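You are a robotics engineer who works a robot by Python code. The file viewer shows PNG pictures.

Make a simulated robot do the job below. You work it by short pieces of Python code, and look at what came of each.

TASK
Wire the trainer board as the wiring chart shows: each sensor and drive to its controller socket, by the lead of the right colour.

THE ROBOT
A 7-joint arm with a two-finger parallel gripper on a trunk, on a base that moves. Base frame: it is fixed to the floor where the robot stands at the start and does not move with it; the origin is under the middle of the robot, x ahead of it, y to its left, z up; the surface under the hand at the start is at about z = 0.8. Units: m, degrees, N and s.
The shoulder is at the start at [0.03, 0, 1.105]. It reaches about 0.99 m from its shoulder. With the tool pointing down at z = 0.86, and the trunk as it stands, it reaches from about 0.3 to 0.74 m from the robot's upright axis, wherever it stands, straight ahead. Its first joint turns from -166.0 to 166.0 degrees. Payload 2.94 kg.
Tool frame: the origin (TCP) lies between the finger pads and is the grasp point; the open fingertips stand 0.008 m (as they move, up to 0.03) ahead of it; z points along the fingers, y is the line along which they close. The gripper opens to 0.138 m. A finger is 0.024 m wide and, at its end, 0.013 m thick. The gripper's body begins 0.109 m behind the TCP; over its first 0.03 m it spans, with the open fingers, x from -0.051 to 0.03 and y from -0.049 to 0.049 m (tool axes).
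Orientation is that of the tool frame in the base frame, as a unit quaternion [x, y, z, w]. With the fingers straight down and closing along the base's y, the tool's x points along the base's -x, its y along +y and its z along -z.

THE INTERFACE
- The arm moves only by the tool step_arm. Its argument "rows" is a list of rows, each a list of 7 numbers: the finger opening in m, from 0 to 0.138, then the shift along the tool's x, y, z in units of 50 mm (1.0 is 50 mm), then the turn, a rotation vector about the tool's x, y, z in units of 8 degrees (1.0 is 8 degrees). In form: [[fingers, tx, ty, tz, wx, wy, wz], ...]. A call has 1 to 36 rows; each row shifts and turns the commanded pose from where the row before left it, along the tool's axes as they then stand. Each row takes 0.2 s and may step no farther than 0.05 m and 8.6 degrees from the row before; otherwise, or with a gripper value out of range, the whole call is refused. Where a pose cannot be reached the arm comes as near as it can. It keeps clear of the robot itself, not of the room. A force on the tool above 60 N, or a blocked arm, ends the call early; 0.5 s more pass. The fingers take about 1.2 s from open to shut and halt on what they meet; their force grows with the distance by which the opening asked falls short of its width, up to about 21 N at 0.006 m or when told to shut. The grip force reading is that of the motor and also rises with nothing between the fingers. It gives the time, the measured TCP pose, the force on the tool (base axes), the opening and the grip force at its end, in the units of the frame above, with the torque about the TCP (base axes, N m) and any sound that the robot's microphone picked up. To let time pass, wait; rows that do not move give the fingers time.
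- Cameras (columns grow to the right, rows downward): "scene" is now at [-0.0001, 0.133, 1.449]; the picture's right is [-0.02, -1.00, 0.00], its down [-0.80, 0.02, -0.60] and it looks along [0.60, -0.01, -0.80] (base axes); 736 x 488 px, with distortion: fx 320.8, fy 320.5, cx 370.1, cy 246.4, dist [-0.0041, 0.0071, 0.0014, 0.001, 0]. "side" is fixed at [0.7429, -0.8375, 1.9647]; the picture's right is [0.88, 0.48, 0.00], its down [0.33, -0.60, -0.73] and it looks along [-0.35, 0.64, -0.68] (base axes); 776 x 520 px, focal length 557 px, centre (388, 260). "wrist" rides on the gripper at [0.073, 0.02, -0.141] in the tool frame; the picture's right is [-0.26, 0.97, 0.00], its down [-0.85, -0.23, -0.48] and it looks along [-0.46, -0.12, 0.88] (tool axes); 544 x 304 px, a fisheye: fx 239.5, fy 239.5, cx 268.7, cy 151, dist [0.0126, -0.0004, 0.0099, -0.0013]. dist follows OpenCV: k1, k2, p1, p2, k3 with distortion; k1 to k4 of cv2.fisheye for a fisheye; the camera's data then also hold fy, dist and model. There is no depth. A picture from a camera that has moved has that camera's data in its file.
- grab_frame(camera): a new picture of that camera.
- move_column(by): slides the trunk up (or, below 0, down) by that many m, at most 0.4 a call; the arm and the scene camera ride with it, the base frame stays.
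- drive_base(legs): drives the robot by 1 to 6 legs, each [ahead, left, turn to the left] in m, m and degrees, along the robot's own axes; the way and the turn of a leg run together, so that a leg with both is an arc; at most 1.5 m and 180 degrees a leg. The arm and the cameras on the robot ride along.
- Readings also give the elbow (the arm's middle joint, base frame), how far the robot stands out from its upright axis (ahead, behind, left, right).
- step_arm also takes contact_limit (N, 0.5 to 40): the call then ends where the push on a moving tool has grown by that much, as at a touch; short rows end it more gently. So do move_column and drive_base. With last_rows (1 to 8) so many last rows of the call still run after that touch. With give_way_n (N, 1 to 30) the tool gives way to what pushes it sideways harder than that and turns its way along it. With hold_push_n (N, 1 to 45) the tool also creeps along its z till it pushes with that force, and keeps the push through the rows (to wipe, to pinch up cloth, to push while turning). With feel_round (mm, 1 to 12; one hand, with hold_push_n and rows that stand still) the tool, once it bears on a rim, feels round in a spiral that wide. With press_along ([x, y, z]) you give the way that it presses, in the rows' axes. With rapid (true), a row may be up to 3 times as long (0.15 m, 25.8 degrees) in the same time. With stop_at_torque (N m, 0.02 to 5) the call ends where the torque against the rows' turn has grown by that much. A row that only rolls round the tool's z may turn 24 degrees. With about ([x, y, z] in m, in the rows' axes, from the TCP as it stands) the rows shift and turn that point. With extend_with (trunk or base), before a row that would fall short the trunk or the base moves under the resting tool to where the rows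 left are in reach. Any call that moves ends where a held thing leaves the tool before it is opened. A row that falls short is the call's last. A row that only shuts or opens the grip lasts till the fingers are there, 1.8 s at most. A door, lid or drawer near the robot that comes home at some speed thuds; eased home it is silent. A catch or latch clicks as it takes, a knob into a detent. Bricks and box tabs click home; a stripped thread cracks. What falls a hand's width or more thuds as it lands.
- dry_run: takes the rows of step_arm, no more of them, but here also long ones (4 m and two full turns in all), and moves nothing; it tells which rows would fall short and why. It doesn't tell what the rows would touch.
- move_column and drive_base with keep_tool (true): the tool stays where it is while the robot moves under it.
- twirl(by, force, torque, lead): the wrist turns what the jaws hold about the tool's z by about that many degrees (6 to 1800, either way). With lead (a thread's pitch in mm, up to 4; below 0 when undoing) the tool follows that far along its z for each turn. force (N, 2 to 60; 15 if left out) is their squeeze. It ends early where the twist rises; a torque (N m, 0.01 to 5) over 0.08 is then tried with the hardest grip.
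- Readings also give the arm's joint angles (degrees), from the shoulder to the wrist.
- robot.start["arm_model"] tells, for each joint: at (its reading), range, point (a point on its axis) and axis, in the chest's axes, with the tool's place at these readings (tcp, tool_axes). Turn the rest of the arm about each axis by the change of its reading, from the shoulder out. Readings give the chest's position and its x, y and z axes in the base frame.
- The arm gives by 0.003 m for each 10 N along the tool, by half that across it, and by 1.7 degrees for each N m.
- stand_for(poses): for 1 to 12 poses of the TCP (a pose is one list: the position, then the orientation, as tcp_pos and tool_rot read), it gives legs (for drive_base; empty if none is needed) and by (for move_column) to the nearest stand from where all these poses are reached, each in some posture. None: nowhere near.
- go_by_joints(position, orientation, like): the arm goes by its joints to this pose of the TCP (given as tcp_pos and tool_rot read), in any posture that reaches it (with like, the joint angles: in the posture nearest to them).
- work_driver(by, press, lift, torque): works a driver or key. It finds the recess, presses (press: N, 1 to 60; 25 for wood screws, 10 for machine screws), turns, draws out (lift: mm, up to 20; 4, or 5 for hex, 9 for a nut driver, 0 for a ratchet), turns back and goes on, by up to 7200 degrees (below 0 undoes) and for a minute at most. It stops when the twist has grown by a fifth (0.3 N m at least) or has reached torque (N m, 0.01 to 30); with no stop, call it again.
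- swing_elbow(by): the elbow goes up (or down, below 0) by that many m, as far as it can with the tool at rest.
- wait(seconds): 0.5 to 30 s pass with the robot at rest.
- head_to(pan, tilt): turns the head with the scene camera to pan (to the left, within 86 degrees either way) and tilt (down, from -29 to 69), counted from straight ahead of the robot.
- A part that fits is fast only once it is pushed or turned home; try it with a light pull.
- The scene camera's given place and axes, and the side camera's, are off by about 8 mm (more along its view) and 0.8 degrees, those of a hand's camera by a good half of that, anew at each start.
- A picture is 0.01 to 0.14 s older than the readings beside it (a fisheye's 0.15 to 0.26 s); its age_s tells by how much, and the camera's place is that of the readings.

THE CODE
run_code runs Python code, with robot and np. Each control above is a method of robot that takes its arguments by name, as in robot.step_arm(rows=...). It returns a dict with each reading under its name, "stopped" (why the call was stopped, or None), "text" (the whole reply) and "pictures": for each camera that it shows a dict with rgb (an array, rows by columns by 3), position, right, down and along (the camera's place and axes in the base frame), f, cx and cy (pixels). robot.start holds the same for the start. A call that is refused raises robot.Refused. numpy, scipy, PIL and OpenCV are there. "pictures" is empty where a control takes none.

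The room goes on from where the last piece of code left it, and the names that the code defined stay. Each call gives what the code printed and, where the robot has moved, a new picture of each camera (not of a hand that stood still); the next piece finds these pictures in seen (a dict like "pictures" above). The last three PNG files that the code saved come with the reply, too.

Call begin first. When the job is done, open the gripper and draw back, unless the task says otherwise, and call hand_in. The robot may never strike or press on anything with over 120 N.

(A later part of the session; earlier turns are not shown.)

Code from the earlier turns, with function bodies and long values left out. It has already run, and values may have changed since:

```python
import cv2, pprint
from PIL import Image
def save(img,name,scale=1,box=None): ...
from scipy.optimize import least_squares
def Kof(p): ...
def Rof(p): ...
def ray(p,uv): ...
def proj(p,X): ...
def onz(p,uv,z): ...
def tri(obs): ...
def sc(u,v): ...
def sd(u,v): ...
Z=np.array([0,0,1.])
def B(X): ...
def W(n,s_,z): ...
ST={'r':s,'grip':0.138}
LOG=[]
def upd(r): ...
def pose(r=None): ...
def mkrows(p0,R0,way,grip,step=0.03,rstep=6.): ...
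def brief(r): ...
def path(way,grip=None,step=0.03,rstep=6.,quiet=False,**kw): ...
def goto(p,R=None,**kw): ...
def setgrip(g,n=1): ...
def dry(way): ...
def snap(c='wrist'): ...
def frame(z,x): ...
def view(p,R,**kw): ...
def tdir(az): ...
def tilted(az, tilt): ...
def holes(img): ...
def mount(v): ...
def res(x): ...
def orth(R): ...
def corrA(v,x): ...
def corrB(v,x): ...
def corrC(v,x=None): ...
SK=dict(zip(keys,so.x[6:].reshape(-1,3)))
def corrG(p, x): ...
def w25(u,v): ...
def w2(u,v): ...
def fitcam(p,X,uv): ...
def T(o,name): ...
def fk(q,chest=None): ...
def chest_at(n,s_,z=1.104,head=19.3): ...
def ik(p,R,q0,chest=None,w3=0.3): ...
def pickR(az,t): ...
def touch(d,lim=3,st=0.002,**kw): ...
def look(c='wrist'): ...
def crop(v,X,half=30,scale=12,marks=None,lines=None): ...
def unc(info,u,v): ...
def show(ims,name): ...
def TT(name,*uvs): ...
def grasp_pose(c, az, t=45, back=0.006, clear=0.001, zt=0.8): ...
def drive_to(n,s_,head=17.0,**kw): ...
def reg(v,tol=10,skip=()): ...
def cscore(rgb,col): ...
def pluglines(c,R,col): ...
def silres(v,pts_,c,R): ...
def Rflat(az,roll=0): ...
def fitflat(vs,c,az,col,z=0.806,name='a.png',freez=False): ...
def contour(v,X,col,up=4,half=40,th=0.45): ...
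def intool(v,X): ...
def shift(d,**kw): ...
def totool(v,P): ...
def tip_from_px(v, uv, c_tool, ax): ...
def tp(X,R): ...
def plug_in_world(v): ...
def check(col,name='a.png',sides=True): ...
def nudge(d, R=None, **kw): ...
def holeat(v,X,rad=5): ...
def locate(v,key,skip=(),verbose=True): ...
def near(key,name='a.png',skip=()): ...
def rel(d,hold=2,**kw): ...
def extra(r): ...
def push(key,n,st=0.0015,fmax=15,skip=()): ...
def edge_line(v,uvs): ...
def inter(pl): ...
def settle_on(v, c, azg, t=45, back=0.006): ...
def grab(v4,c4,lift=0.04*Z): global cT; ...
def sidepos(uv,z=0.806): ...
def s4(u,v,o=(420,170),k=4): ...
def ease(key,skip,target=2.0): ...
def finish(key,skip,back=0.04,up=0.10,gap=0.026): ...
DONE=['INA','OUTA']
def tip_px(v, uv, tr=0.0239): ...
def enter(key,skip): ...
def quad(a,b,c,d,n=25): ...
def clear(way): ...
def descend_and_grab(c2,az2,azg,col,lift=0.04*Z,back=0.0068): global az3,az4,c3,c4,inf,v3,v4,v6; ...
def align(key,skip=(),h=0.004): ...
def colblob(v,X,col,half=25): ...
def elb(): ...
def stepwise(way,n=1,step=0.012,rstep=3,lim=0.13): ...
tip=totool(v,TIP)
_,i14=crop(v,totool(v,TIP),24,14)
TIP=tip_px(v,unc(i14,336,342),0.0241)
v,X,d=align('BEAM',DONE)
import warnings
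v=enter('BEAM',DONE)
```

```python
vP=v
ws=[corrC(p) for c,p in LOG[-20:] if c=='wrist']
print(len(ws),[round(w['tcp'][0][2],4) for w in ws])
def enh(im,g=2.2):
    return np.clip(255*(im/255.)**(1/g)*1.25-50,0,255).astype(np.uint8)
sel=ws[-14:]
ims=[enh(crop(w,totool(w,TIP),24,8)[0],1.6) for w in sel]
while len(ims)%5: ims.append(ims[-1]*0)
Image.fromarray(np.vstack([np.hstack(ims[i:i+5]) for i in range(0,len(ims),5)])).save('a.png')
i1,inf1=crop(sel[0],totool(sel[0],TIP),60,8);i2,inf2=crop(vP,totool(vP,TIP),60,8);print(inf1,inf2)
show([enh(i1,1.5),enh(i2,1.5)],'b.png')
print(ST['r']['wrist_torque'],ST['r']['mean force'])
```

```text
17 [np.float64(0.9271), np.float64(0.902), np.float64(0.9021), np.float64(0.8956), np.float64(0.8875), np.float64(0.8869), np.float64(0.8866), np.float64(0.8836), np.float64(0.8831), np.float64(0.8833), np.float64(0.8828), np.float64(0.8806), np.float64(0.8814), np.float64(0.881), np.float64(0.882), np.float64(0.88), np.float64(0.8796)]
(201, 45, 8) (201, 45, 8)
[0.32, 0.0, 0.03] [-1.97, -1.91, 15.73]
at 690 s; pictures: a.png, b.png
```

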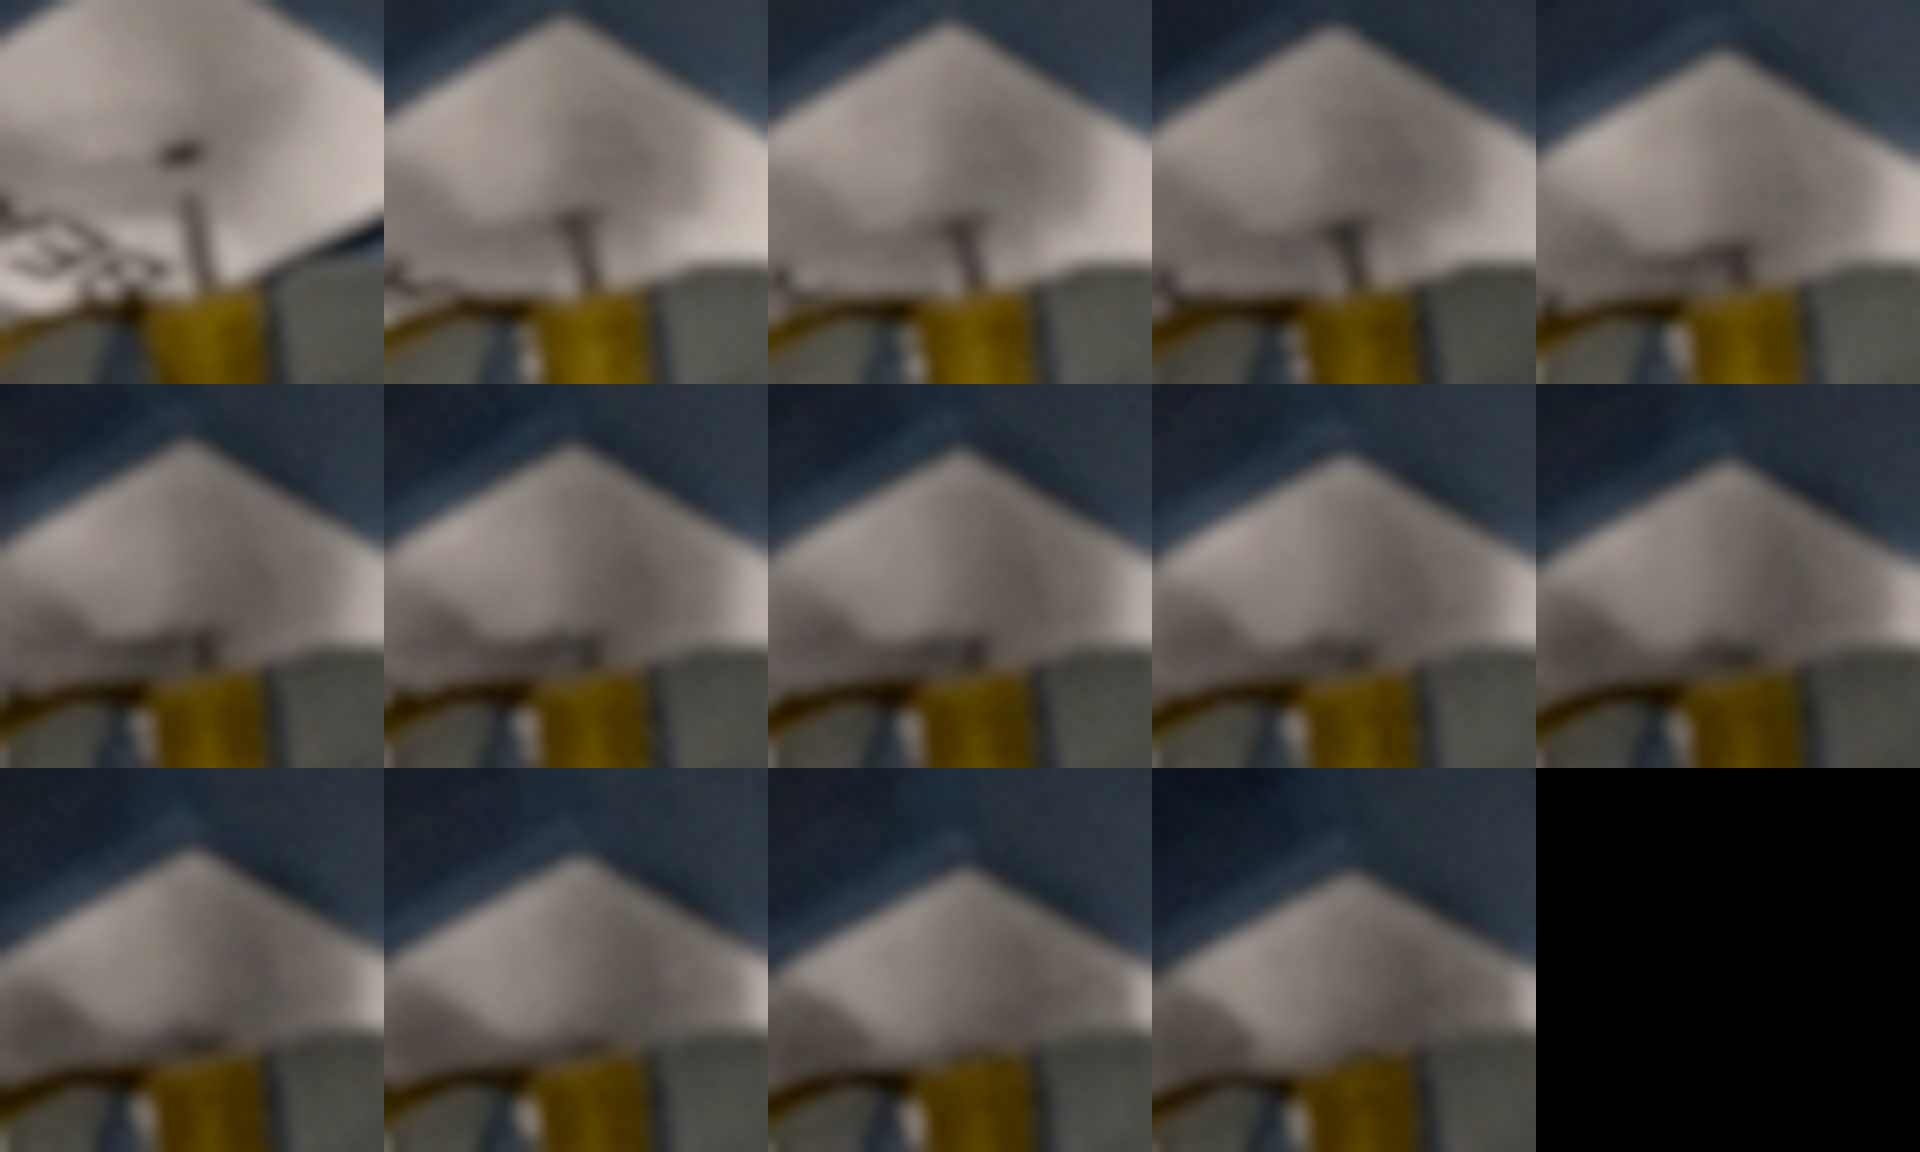

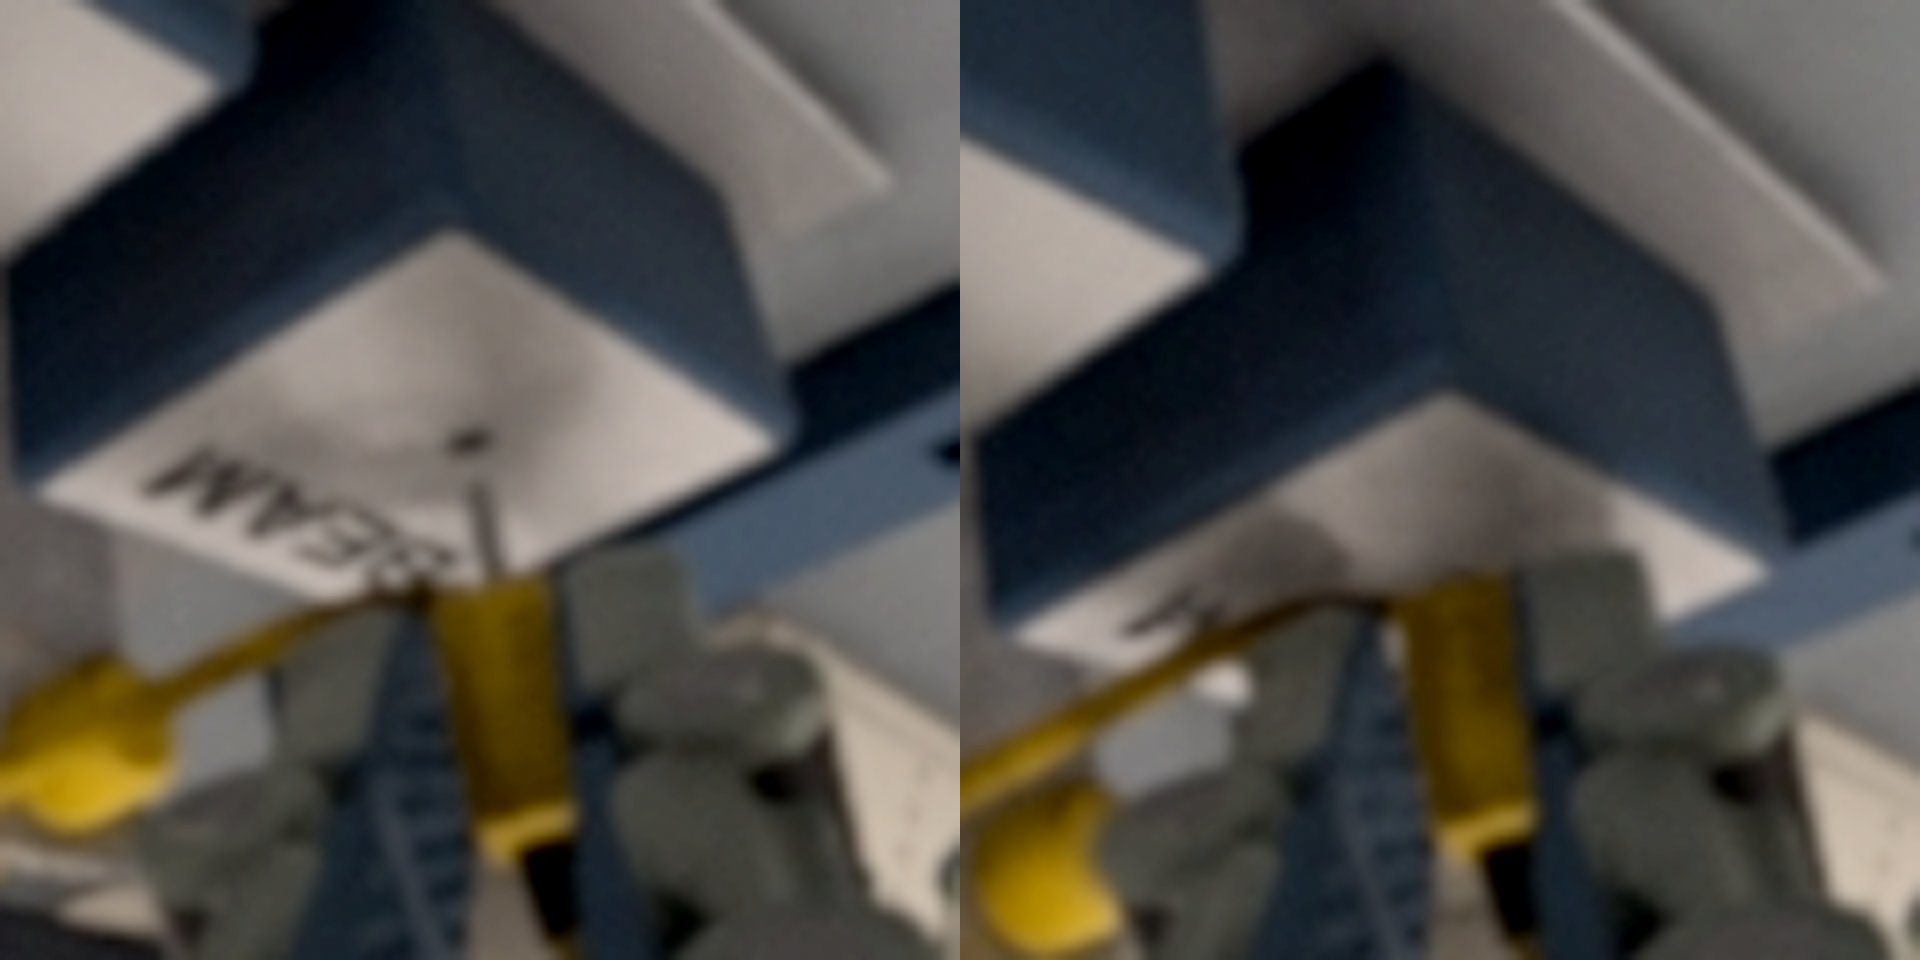

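```python
v0=sel[0];zp=SK['BEAM'][2]
pa=[(455,228),(35,490),(782,440)];pb=[(1447-960,392),(1010-960,634),(1772-960,570)]
# register v0 to the hole first
h=holeat(v0,SK['BEAM']);print('hole',h,proj(v0,SK['BEAM']))
C=[onz(v0,unc(inf1,*p),zp) for p in pa];print([B(c) for c in C])
def f(x): return np.concatenate([proj(vP,c+x)-unc(inf2,*p) for c,p in zip(C,pb)]+[x/0.003])
so=least_squares(f,np.zeros(3),x_scale=1e-3);print(B(so.x)*1000,so.fun.round(2))
print('depth',B(SK['BEAM']+so.x-totool(vP,TIP))*1000)
for p in [(1000,785),(1100,725),(1200,665),(1300,612),(1340,600),(1385,607)]:
    uv=unc(inf2,p[0]-960,p[1])
    print(p,[(B(onz(vP,uv,zp+so.x[2]+h_)-so.x-SK['BEAM'])*1000).round(0) for h_ in (0.002,0.006,0.012)])
a=look('side');b=look('scene')
show([crop(a,W(0.62,0.22,0.88),50,10)[0],crop(b,W(0.62,0.22,0.88),50,10)[0]],'b.png')
print(ST['r']['mean force'],ST['r']['wrist_torque'],pose()[1][:,2])
```

```text
hole [259.4371  99.7697] [259.4361  99.7733]
[array([0.5826, 0.2615, 0.8451]), array([0.637 , 0.261 , 0.8451]), array([0.582 , 0.3218, 0.8451])]
[-0.2927  0.7632  0.4535] [ 0.04  0.03 -0.11  0.04 -0.   -0.12 -0.18  0.21  0.15]
depth [ 0.8839  0.724  10.7825]
(1000, 785) [array([61., -9.,  2.]), array([ 53., -16.,   6.]), array([ 42., -27.,  12.])]
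(1100, 725) [array([ 42., -10.,   2.]), array([ 35., -17.,   6.]), array([ 25., -28.,  12.])]
(1200, 665) [array([ 25., -12.,   2.]), array([ 19., -19.,   6.]), array([ 11., -30.,  12.])]
(1300, 612) [array([ 11., -12.,   2.]), array([  6., -19.,   6.]), array([ -2., -30.,  12.])]
(1340, 600) [array([  7., -11.,   2.]), array([  2., -18.,   6.]), array([ -5., -29.,  12.])]
(1385, 607) [array([ 6., -5.,  2.]), array([  1., -13.,   6.]), array([ -7., -24.,  12.])]
[-1.58, -1.72, 15.42] [0.3, 0.01, 0.04] [ 0.0568  0.7169 -0.6949]
at 691 s; pictures: scene, wrist, side, b.png
```

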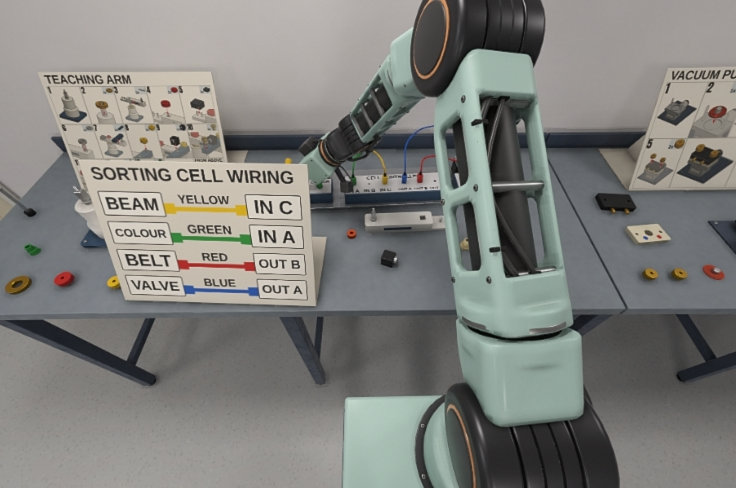

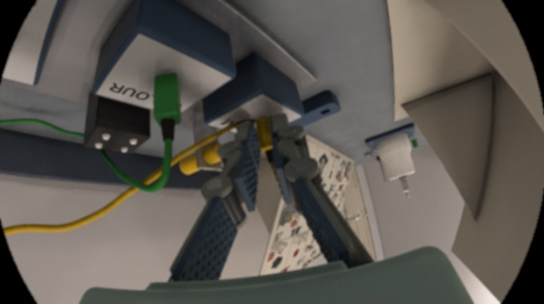

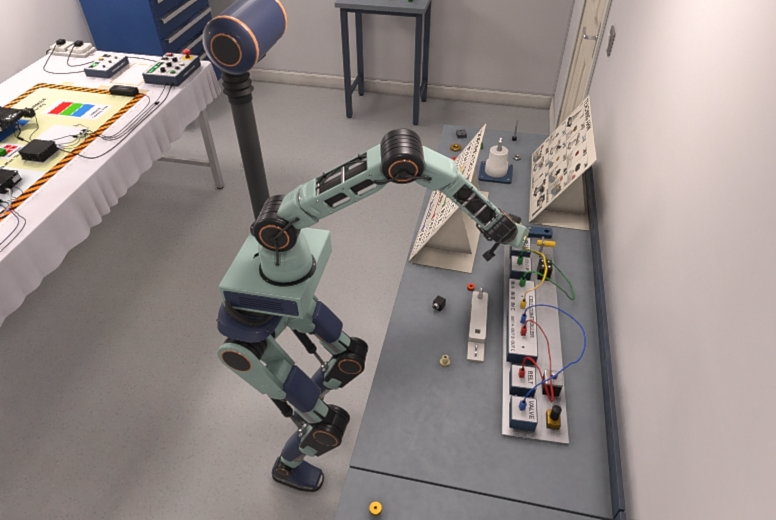

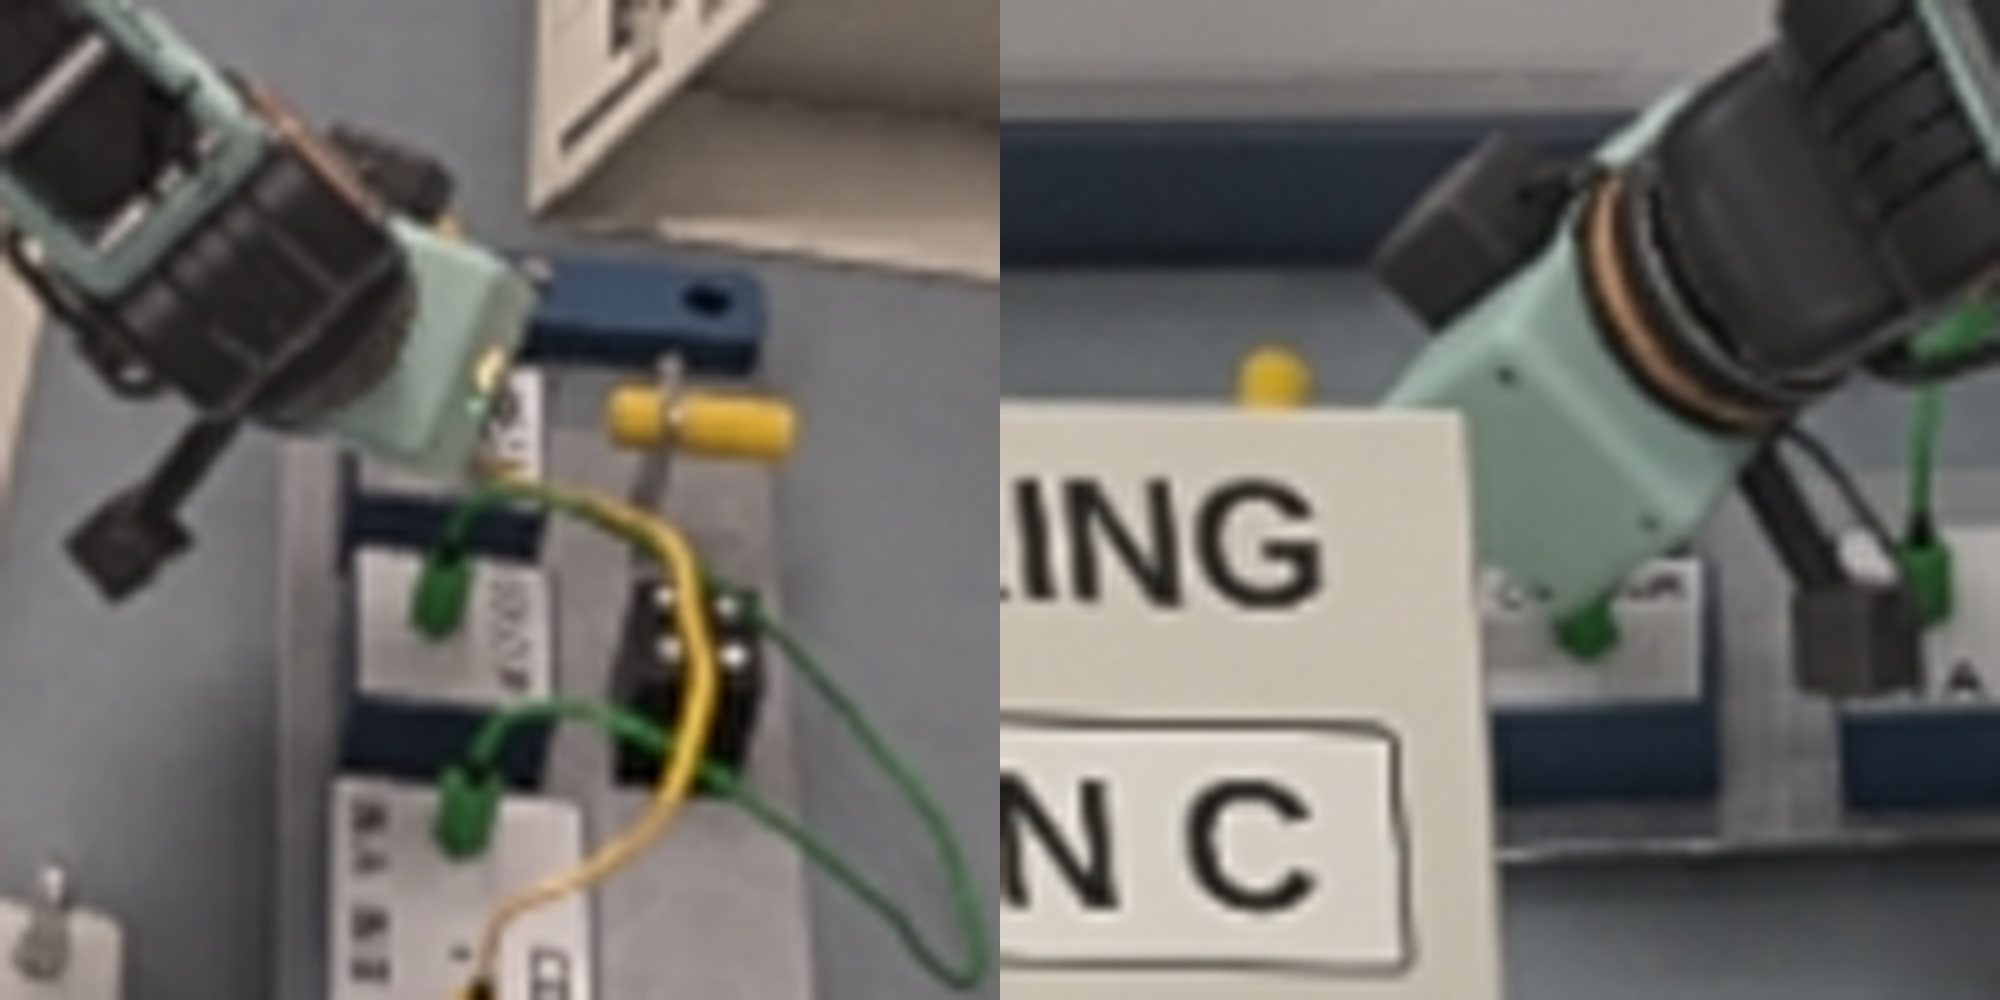

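```python
ease('BEAM',DONE,0.0)
vs=[]
for i in range(8):
    v=push('BEAM',1,st=-0.002,fmax=50,skip=DONE);vs.append(v)
    if ST['r']['tcp_pos'][2]>0.894: break
r=shift(0.03*Z,step=0.005);vs.append(look());elb()
ims=[enh(crop(w,totool(w,TIP),40,6)[0],1.6) for w in vs[-8:]]
while len(ims)%4: ims.append(ims[-1]*0)
Image.fromarray(np.vstack([np.hstack(ims[i:i+4]) for i in range(0,len(ims),4)])).save('a.png')
a=look('side');b=look('scene')
show([crop(a,W(0.62,0.2,0.92),70,7)[0],crop(b,W(0.62,0.2,0.92),70,7)[0]],'b.png')
```

```text
depth [ 1.  -0.1 11.2] F [-0.1 -0.3 10.8] z 0.8797 
depth [ 1.  -0.  10.9] F [-0.6 -0.9  5.2] z 0.8799 
depth [ 1.2 -0.6 10.6] F [ 1.5 -1.8  1.9] z 0.8801 
depth [ 1.8 -0.6 10.8] F [2.4 0.1 0.2] z 0.8801 
depth [ 1.  -0.  10.5] F [ 0.7 -0.3 -2.3] z 0.8802 
depth [ 1.2 -0.1 10.9] F [ 2.3  1.5 -5.9] z 0.88 
depth [ 1.4 -0.6  6.1] F [-0.6 -0.2 -4.9] z 0.8846 
depth [ 1.3 -0.4  4.6] F [-0.5 -0.4 -2.9] z 0.8857 
depth [ 0.7 -0.7  2.5] F [1.4 1.7 1.8] z 0.8885 
depth [ 0.5 -0.7  1.6] F [ 0.8  0.6 -0.6] z 0.8897 
depth [ 0.4 -0.8 -1.4] F [ 0.2 -0.1 -0.1] z 0.8932 
depth [ 0.2 -0.5 -3.4] F [-0.1 -0.3 -0.1] z 0.8945 
t 706.3 tcp [0.472  0.4526 0.9246] B [0.5951 0.2712 0.9246] z [ 0.057  0.704 -0.708] F [0.7, 0.6, -0.4] gap 0.0135 gf 21.0 J [-7.1, 44.1, 11.6, 91.6, 61.8, 31.2, -105.4] stop None
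   >> joints allow a turn about the tool's z of: [280.0, -160.0]
elbow [0.2617 0.0026 1.339 ] link axis to chart 0.140
at 708 s; pictures: scene, wrist, side, a.png, b.png
```

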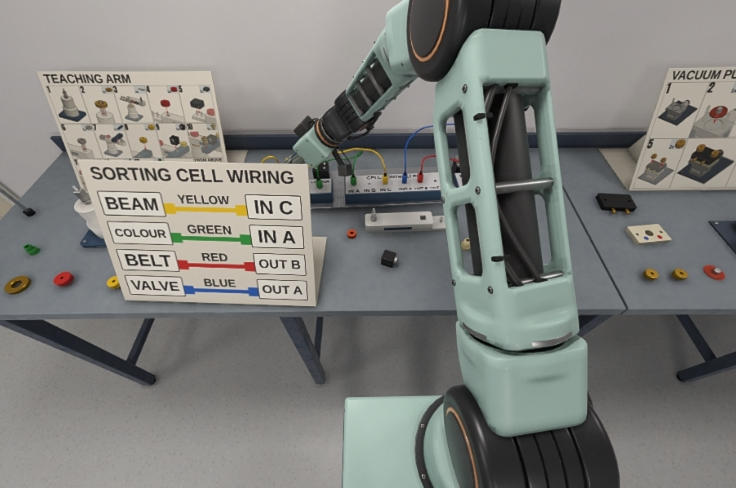

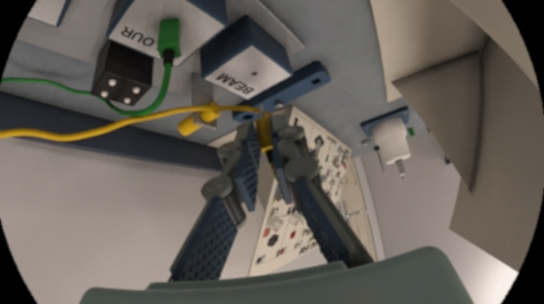

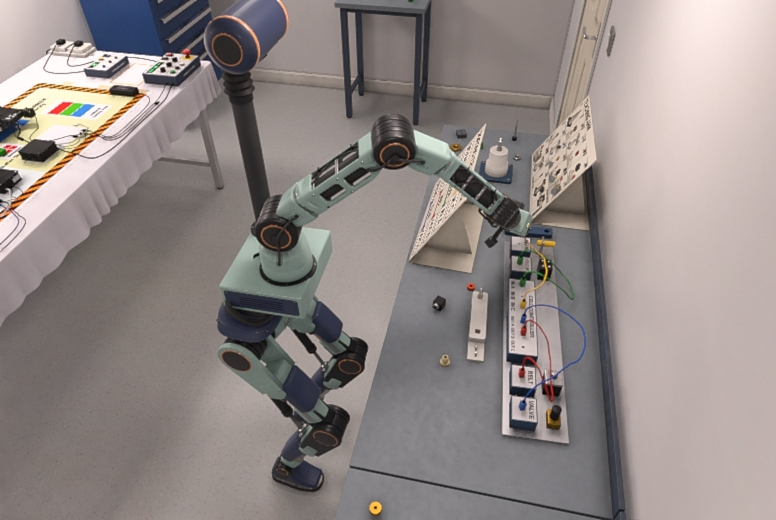

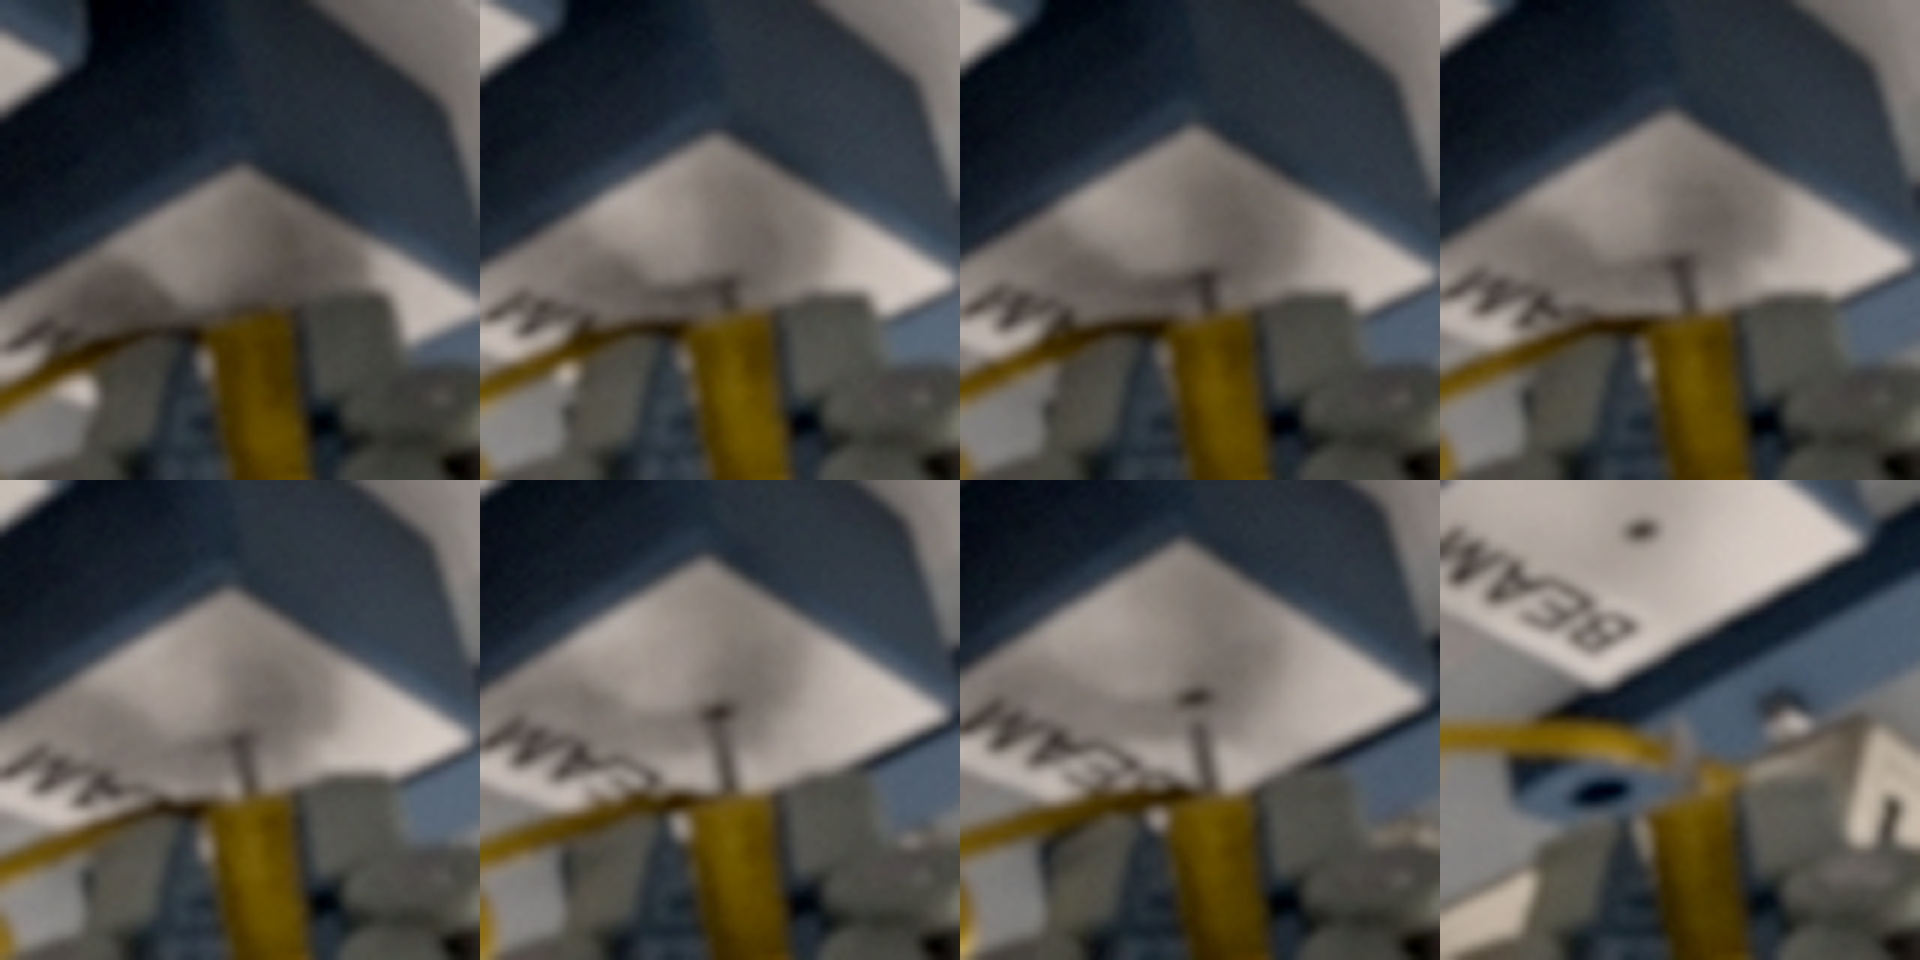

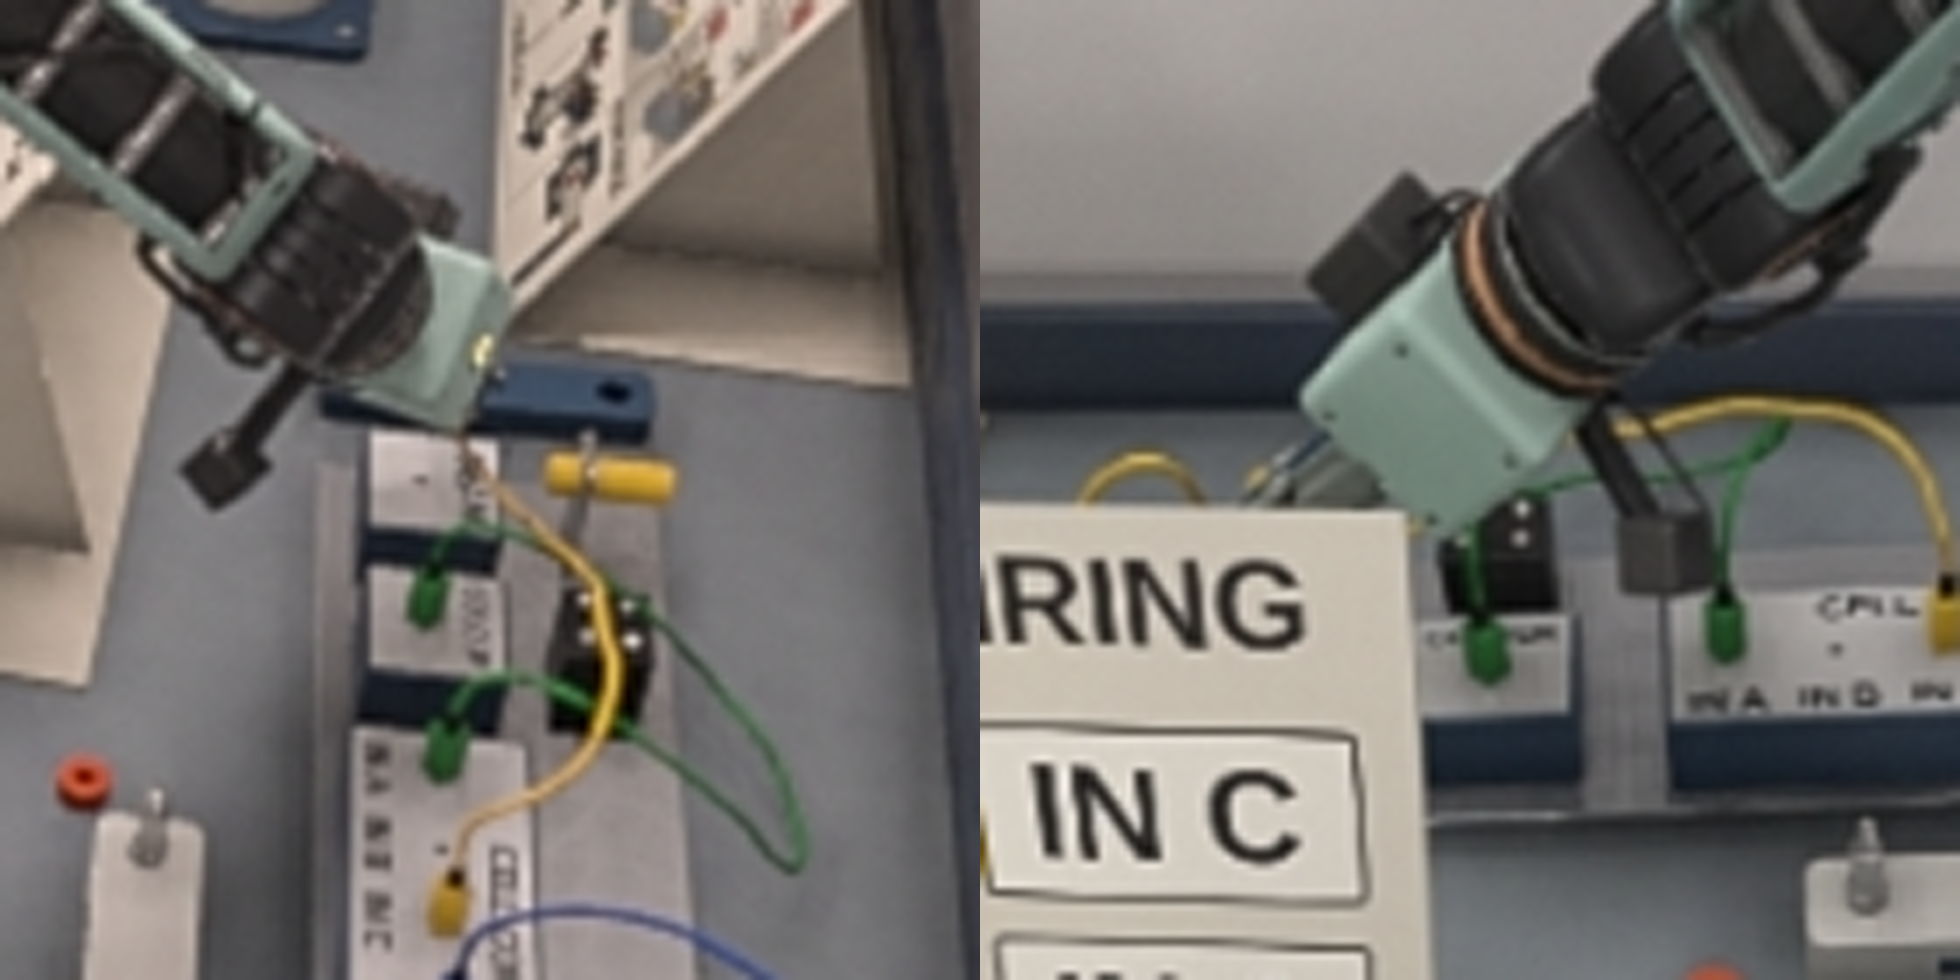

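```python
for key in ('INC','COLOUR','INA'):
    zs=[round(float(p['tcp'][0][2]),4) for c,p in LOG if c=='wrist' and np.linalg.norm((p['tcp'][0]-SK[key])[:2])<0.028 and p['tcp'][0][2]<0.9]
    print(key,zs)
vw=vs[-1]
def ymask(im):
    h=cv2.cvtColor(im,cv2.COLOR_RGB2HSV).astype(int)
    return (h[...,0]>15)&(h[...,0]<32)&(h[...,1]>110)&(h[...,2]>50)
_,isd=crop(a,W(0.62,0.2,0.92),70,7)
pts=[(462,435),(480,472),(520,510),(560,548),(595,585),(610,650),(603,730),(560,780),(500,808)]
mw=ymask(vw['rgb']);yy,xx=np.nonzero(mw);Pm=np.c_[xx,yy]
for p in pts:
    uv=unc(isd,*p);best=[]
    for z in np.arange(0.85,0.99,0.001):
        X_=onz(a,uv,z);u=proj(vw,X_)
        best.append((np.linalg.norm(Pm-u,axis=1).min(),z))
    zz=[z for d_,z in best if d_<0.8]
    print(p,[B(onz(a,uv,z)).round(3) for z in (zz[0],zz[-1])] if zz else None)
print('tip',B(totool(vw,TIP)))
```

```text
INC [0.8954, 0.8949, 0.8952, 0.8873, 0.8871, 0.8866, 0.8854, 0.884, 0.8831, 0.8827, 0.8821, 0.8808, 0.8802, 0.8795, 0.8772, 0.8747, 0.8746, 0.8746, 0.8745, 0.8746, 0.8747, 0.8749, 0.8749, 0.8751, 0.875, 0.8749]
COLOUR [0.8944, 0.8925, 0.8926, 0.8929, 0.886, 0.8867, 0.8859, 0.8827, 0.8808, 0.8818, 0.8816, 0.8801, 0.8793, 0.877, 0.8751, 0.8749, 0.8749, 0.875, 0.8752, 0.8752, 0.8754, 0.8753, 0.8752]
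INA [0.8919, 0.8936, 0.8866, 0.8853, 0.8829, 0.8812, 0.881, 0.8817, 0.8813, 0.8804, 0.8799, 0.8757, 0.8747, 0.8746, 0.8745, 0.8746, 0.8746, 0.8748, 0.8749, 0.8749, 0.8749]
(462, 435) [array([0.618, 0.295, 0.871]), array([0.616, 0.282, 0.882])]
(480, 472) [array([0.624, 0.262, 0.879]), array([0.617, 0.219, 0.915])]
(520, 510) [array([0.64 , 0.239, 0.88 ]), array([0.637, 0.224, 0.893])]
(560, 548) [array([0.653, 0.206, 0.89 ]), array([0.649, 0.183, 0.91 ])]
(595, 585) [array([0.663, 0.167, 0.906]), array([0.661, 0.158, 0.914])]
(610, 650) [array([0.666, 0.124, 0.911]), array([0.665, 0.121, 0.914])]
(603, 730) None
(560, 780) None
(500, 808) None
tip [0.604  0.2928 0.8788]
at 708 s; pictures: none, as the robot has not moved
```

```python
Rb=tilted(60,45)
way=[tp(SK['BEAM']+0.035*Z,Rb),tp(SK['BEAM']+0.012*Z,Rb),tp(SK['BEAM']-0.015*Z,Rb)]
clear(way)
ok=stepwise(way[:2],step=0.004,rstep=1,lim=0.11)
v,X,d=near('BEAM',skip=DONE)
show([enh(crop(v,totool(v,TIP),60,8)[0],1.5)],'b.png')
```

```text
chart 0.052 wall 0.245
chart 0.044 wall 0.254
chart 0.039 wall 0.254
t 709.2 tcp [0.4683 0.4528 0.9253] B [0.5916 0.2726 0.9253] z [ 0.127  0.698 -0.705] F [0.9, -0.1, 0.4] gap 0.0135 gf 20.8 J [-7.0, 42.1, 13.7, 95.8, 66.7, 24.6, -105.7] stop None
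   >> joints allow a turn about the tool's z of: [280.0, -170.0]
elbow [0.2514 0.0021 1.3492] link axis to chart 0.121
t 710.8 tcp [0.4692 0.451  0.904 ] B [0.5919 0.2706 0.904 ] z [ 0.132  0.694 -0.708] F [0.0, -0.4, -0.5] gap 0.0135 gf 21.5 J [-5.2, 44.9, 16.1, 95.9, 69.4, 22.2, -110.2] stop None
   >> joints allow a turn about the tool's z of: [280.0, -170.0]
elbow [ 0.262  -0.0065  1.334 ] link axis to chart 0.112
seen ['BEAM'] off [0.  0.1 0.1] socket-tip mm [  0.1   1.2 -12.5] res 0.00
mean F [-0.02, -0.13, 0.01]
at 711 s; pictures: scene, wrist, side, a.png, b.png
```

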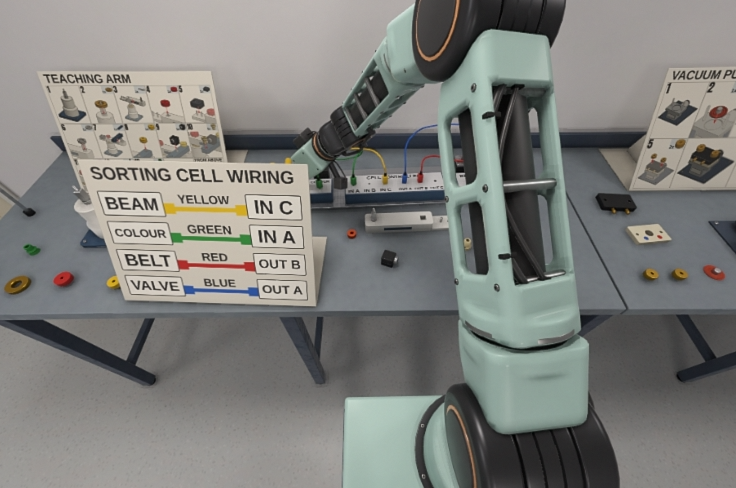

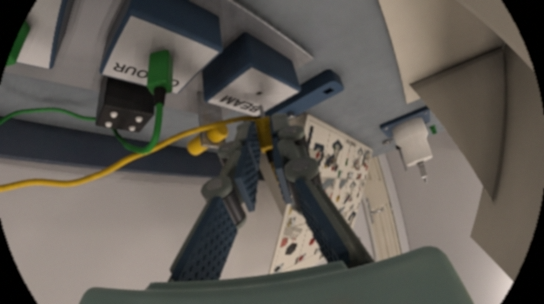

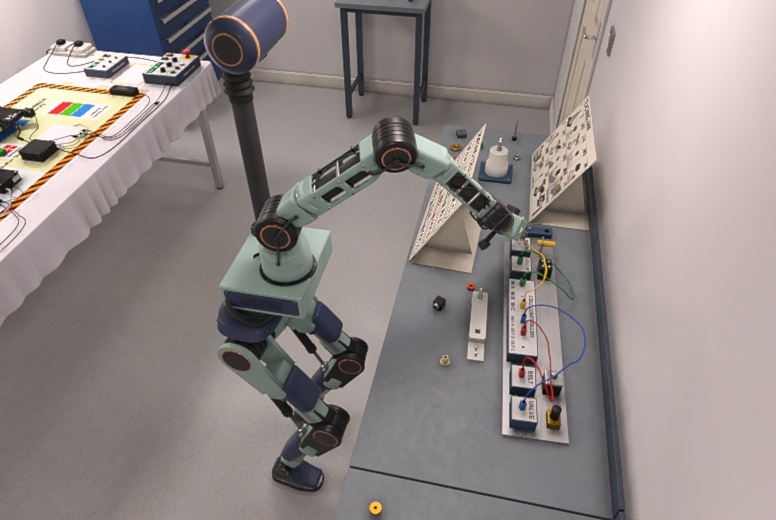

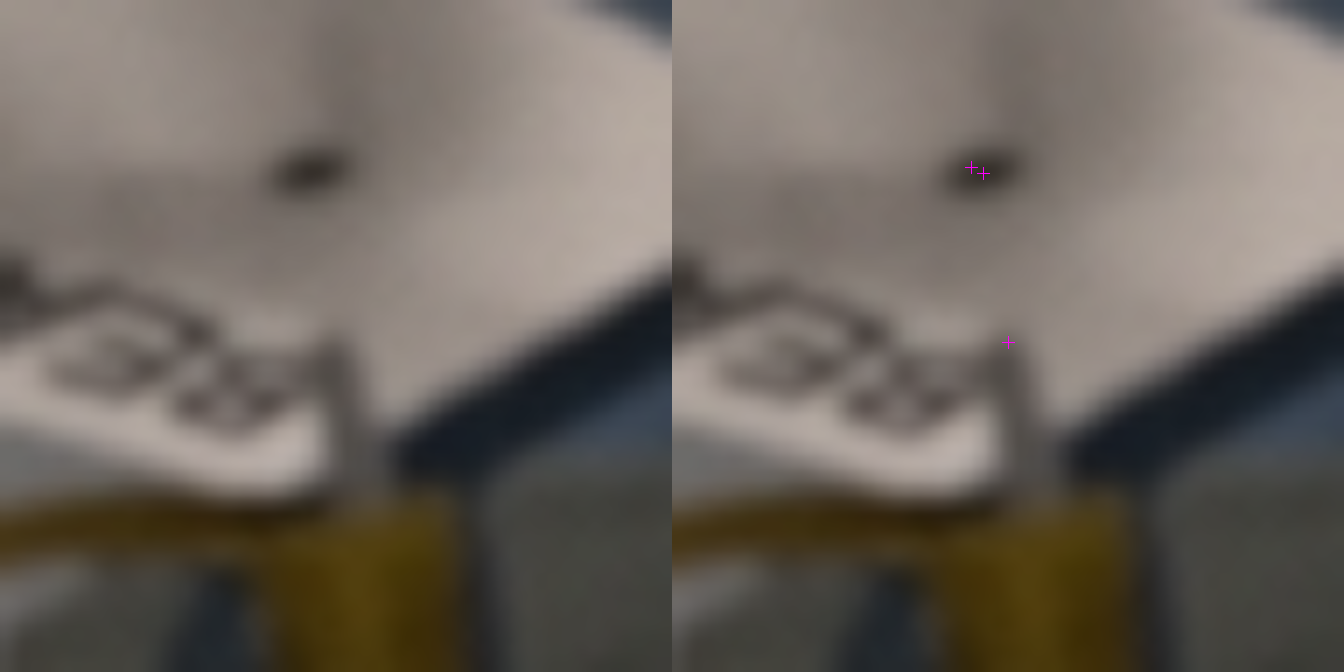

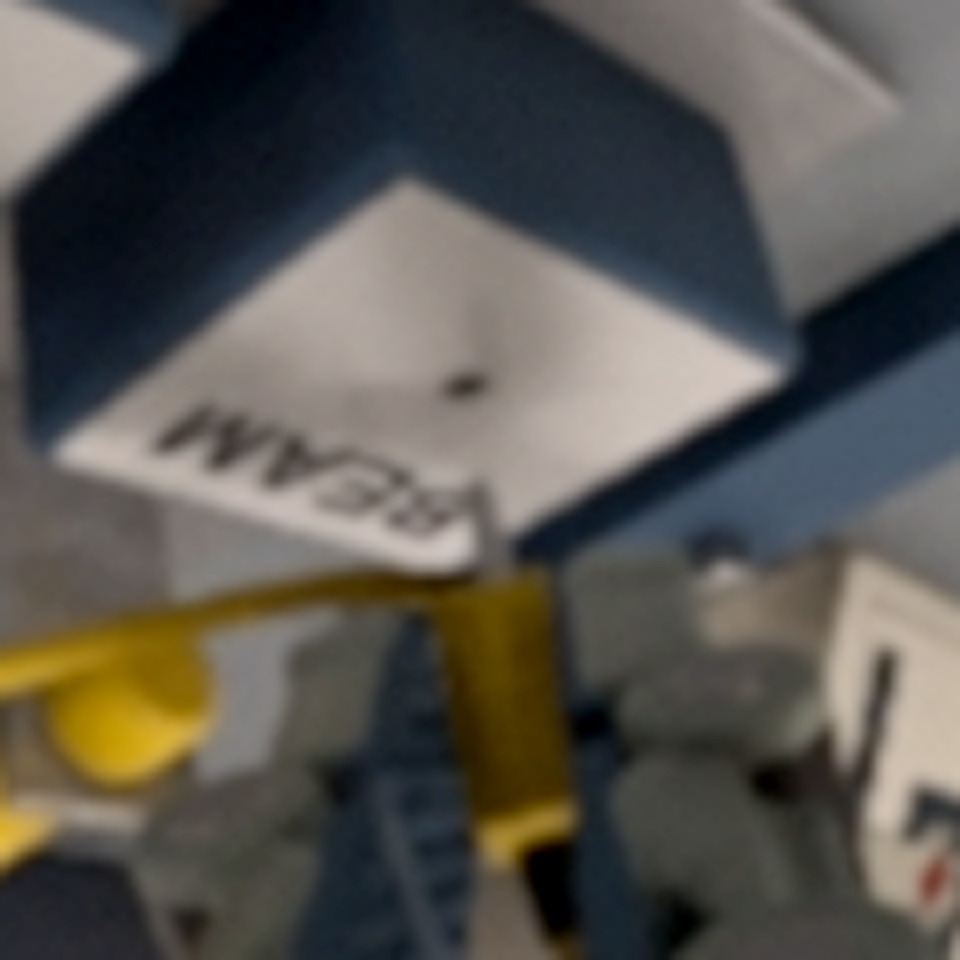

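```python
v,X,d=align('BEAM',DONE)
r=touch(0.007,4,0.001)
v=push('BEAM',1,st=0.0005,skip=DONE)
for i in range(10):
    if ST['r']['mean force'][2]>6.0 or ST['r']['tcp_pos'][2]<0.8815: break
    v=push('BEAM',1,fmax=6,skip=DONE)
ease('BEAM',DONE,0.0)
v=look();elb();print(ST['r']['mean force'],ST['r']['wrist_torque'])
show([enh(crop(v,totool(v,TIP),50,10)[0],1.6)],'b.png')
```

```text
seen ['BEAM'] off [-0.   0.1  0.1] socket-tip mm [  0.1   1.2 -12.6] res 0.00
seen ['BEAM'] off [-0.8  0.9  0.5] socket-tip mm [-0.2  0.9 -4.5] res 0.02
seen ['BEAM'] off [-0.4  0.2 -0.1] socket-tip mm [-0.2  0.2 -4.6] res 0.02
[-5.9, 45.8, 15.4, 95.8, 71.8, 22.2, -112.6] [ 0.2657 -0.0022  1.331 ]
t 715.9 tcp [0.4683 0.4519 0.8879] B [0.5913 0.2717 0.8879] z [ 0.132  0.696 -0.706] F [-0.2, -1.0, 1.5] gap 0.0135 gf 20.7 J [-5.2, 46.7, 16.3, 95.9, 72.7, 21.3, -114.3] stop None
   >> joints allow a turn about the tool's z of: [290.0, -170.0]
depth [ 0.1 -0.   3.2] F [-0.6 -1.6  1.6] z 0.8876 
depth [ 0.8 -0.3  3. ] F [ 0.4 -1.1  3.4] z 0.8873 
depth [ 0.2 -0.2  4.5] F [ 0.8 -1.2  4.1] z 0.8862 
depth [1.1 0.5 5.7] F [ 0.9 -0.8  3. ] z 0.8849 
depth [ 1.  -0.7  7.8] F [ 0.8 -1.7  3.6] z 0.8826 
depth [ 1.1 -0.5  7.7] F [ 0.5 -0.8  4.5] z 0.8823 
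depth [ 0.8 -0.2  8.6] F [ 0.4 -2.   6.3] z 0.8822 
depth [ 0.9 -0.2  8. ] F [-1.2 -1.7  3.6] z 0.8823 
depth [ 1.  -0.2  8. ] F [-0.8  1.5  2.1] z 0.8823 
depth [ 0.5 -0.4  8.6] F [-1.8  2.  -0.8] z 0.8824 
elbow [ 0.2729 -0.0032  1.3276] link axis to chart 0.108
[-2.52, 0.78, -0.62] [-0.02, 0.07, 0.08]
at 727 s; pictures: scene, wrist, side, a.png, b.png
```

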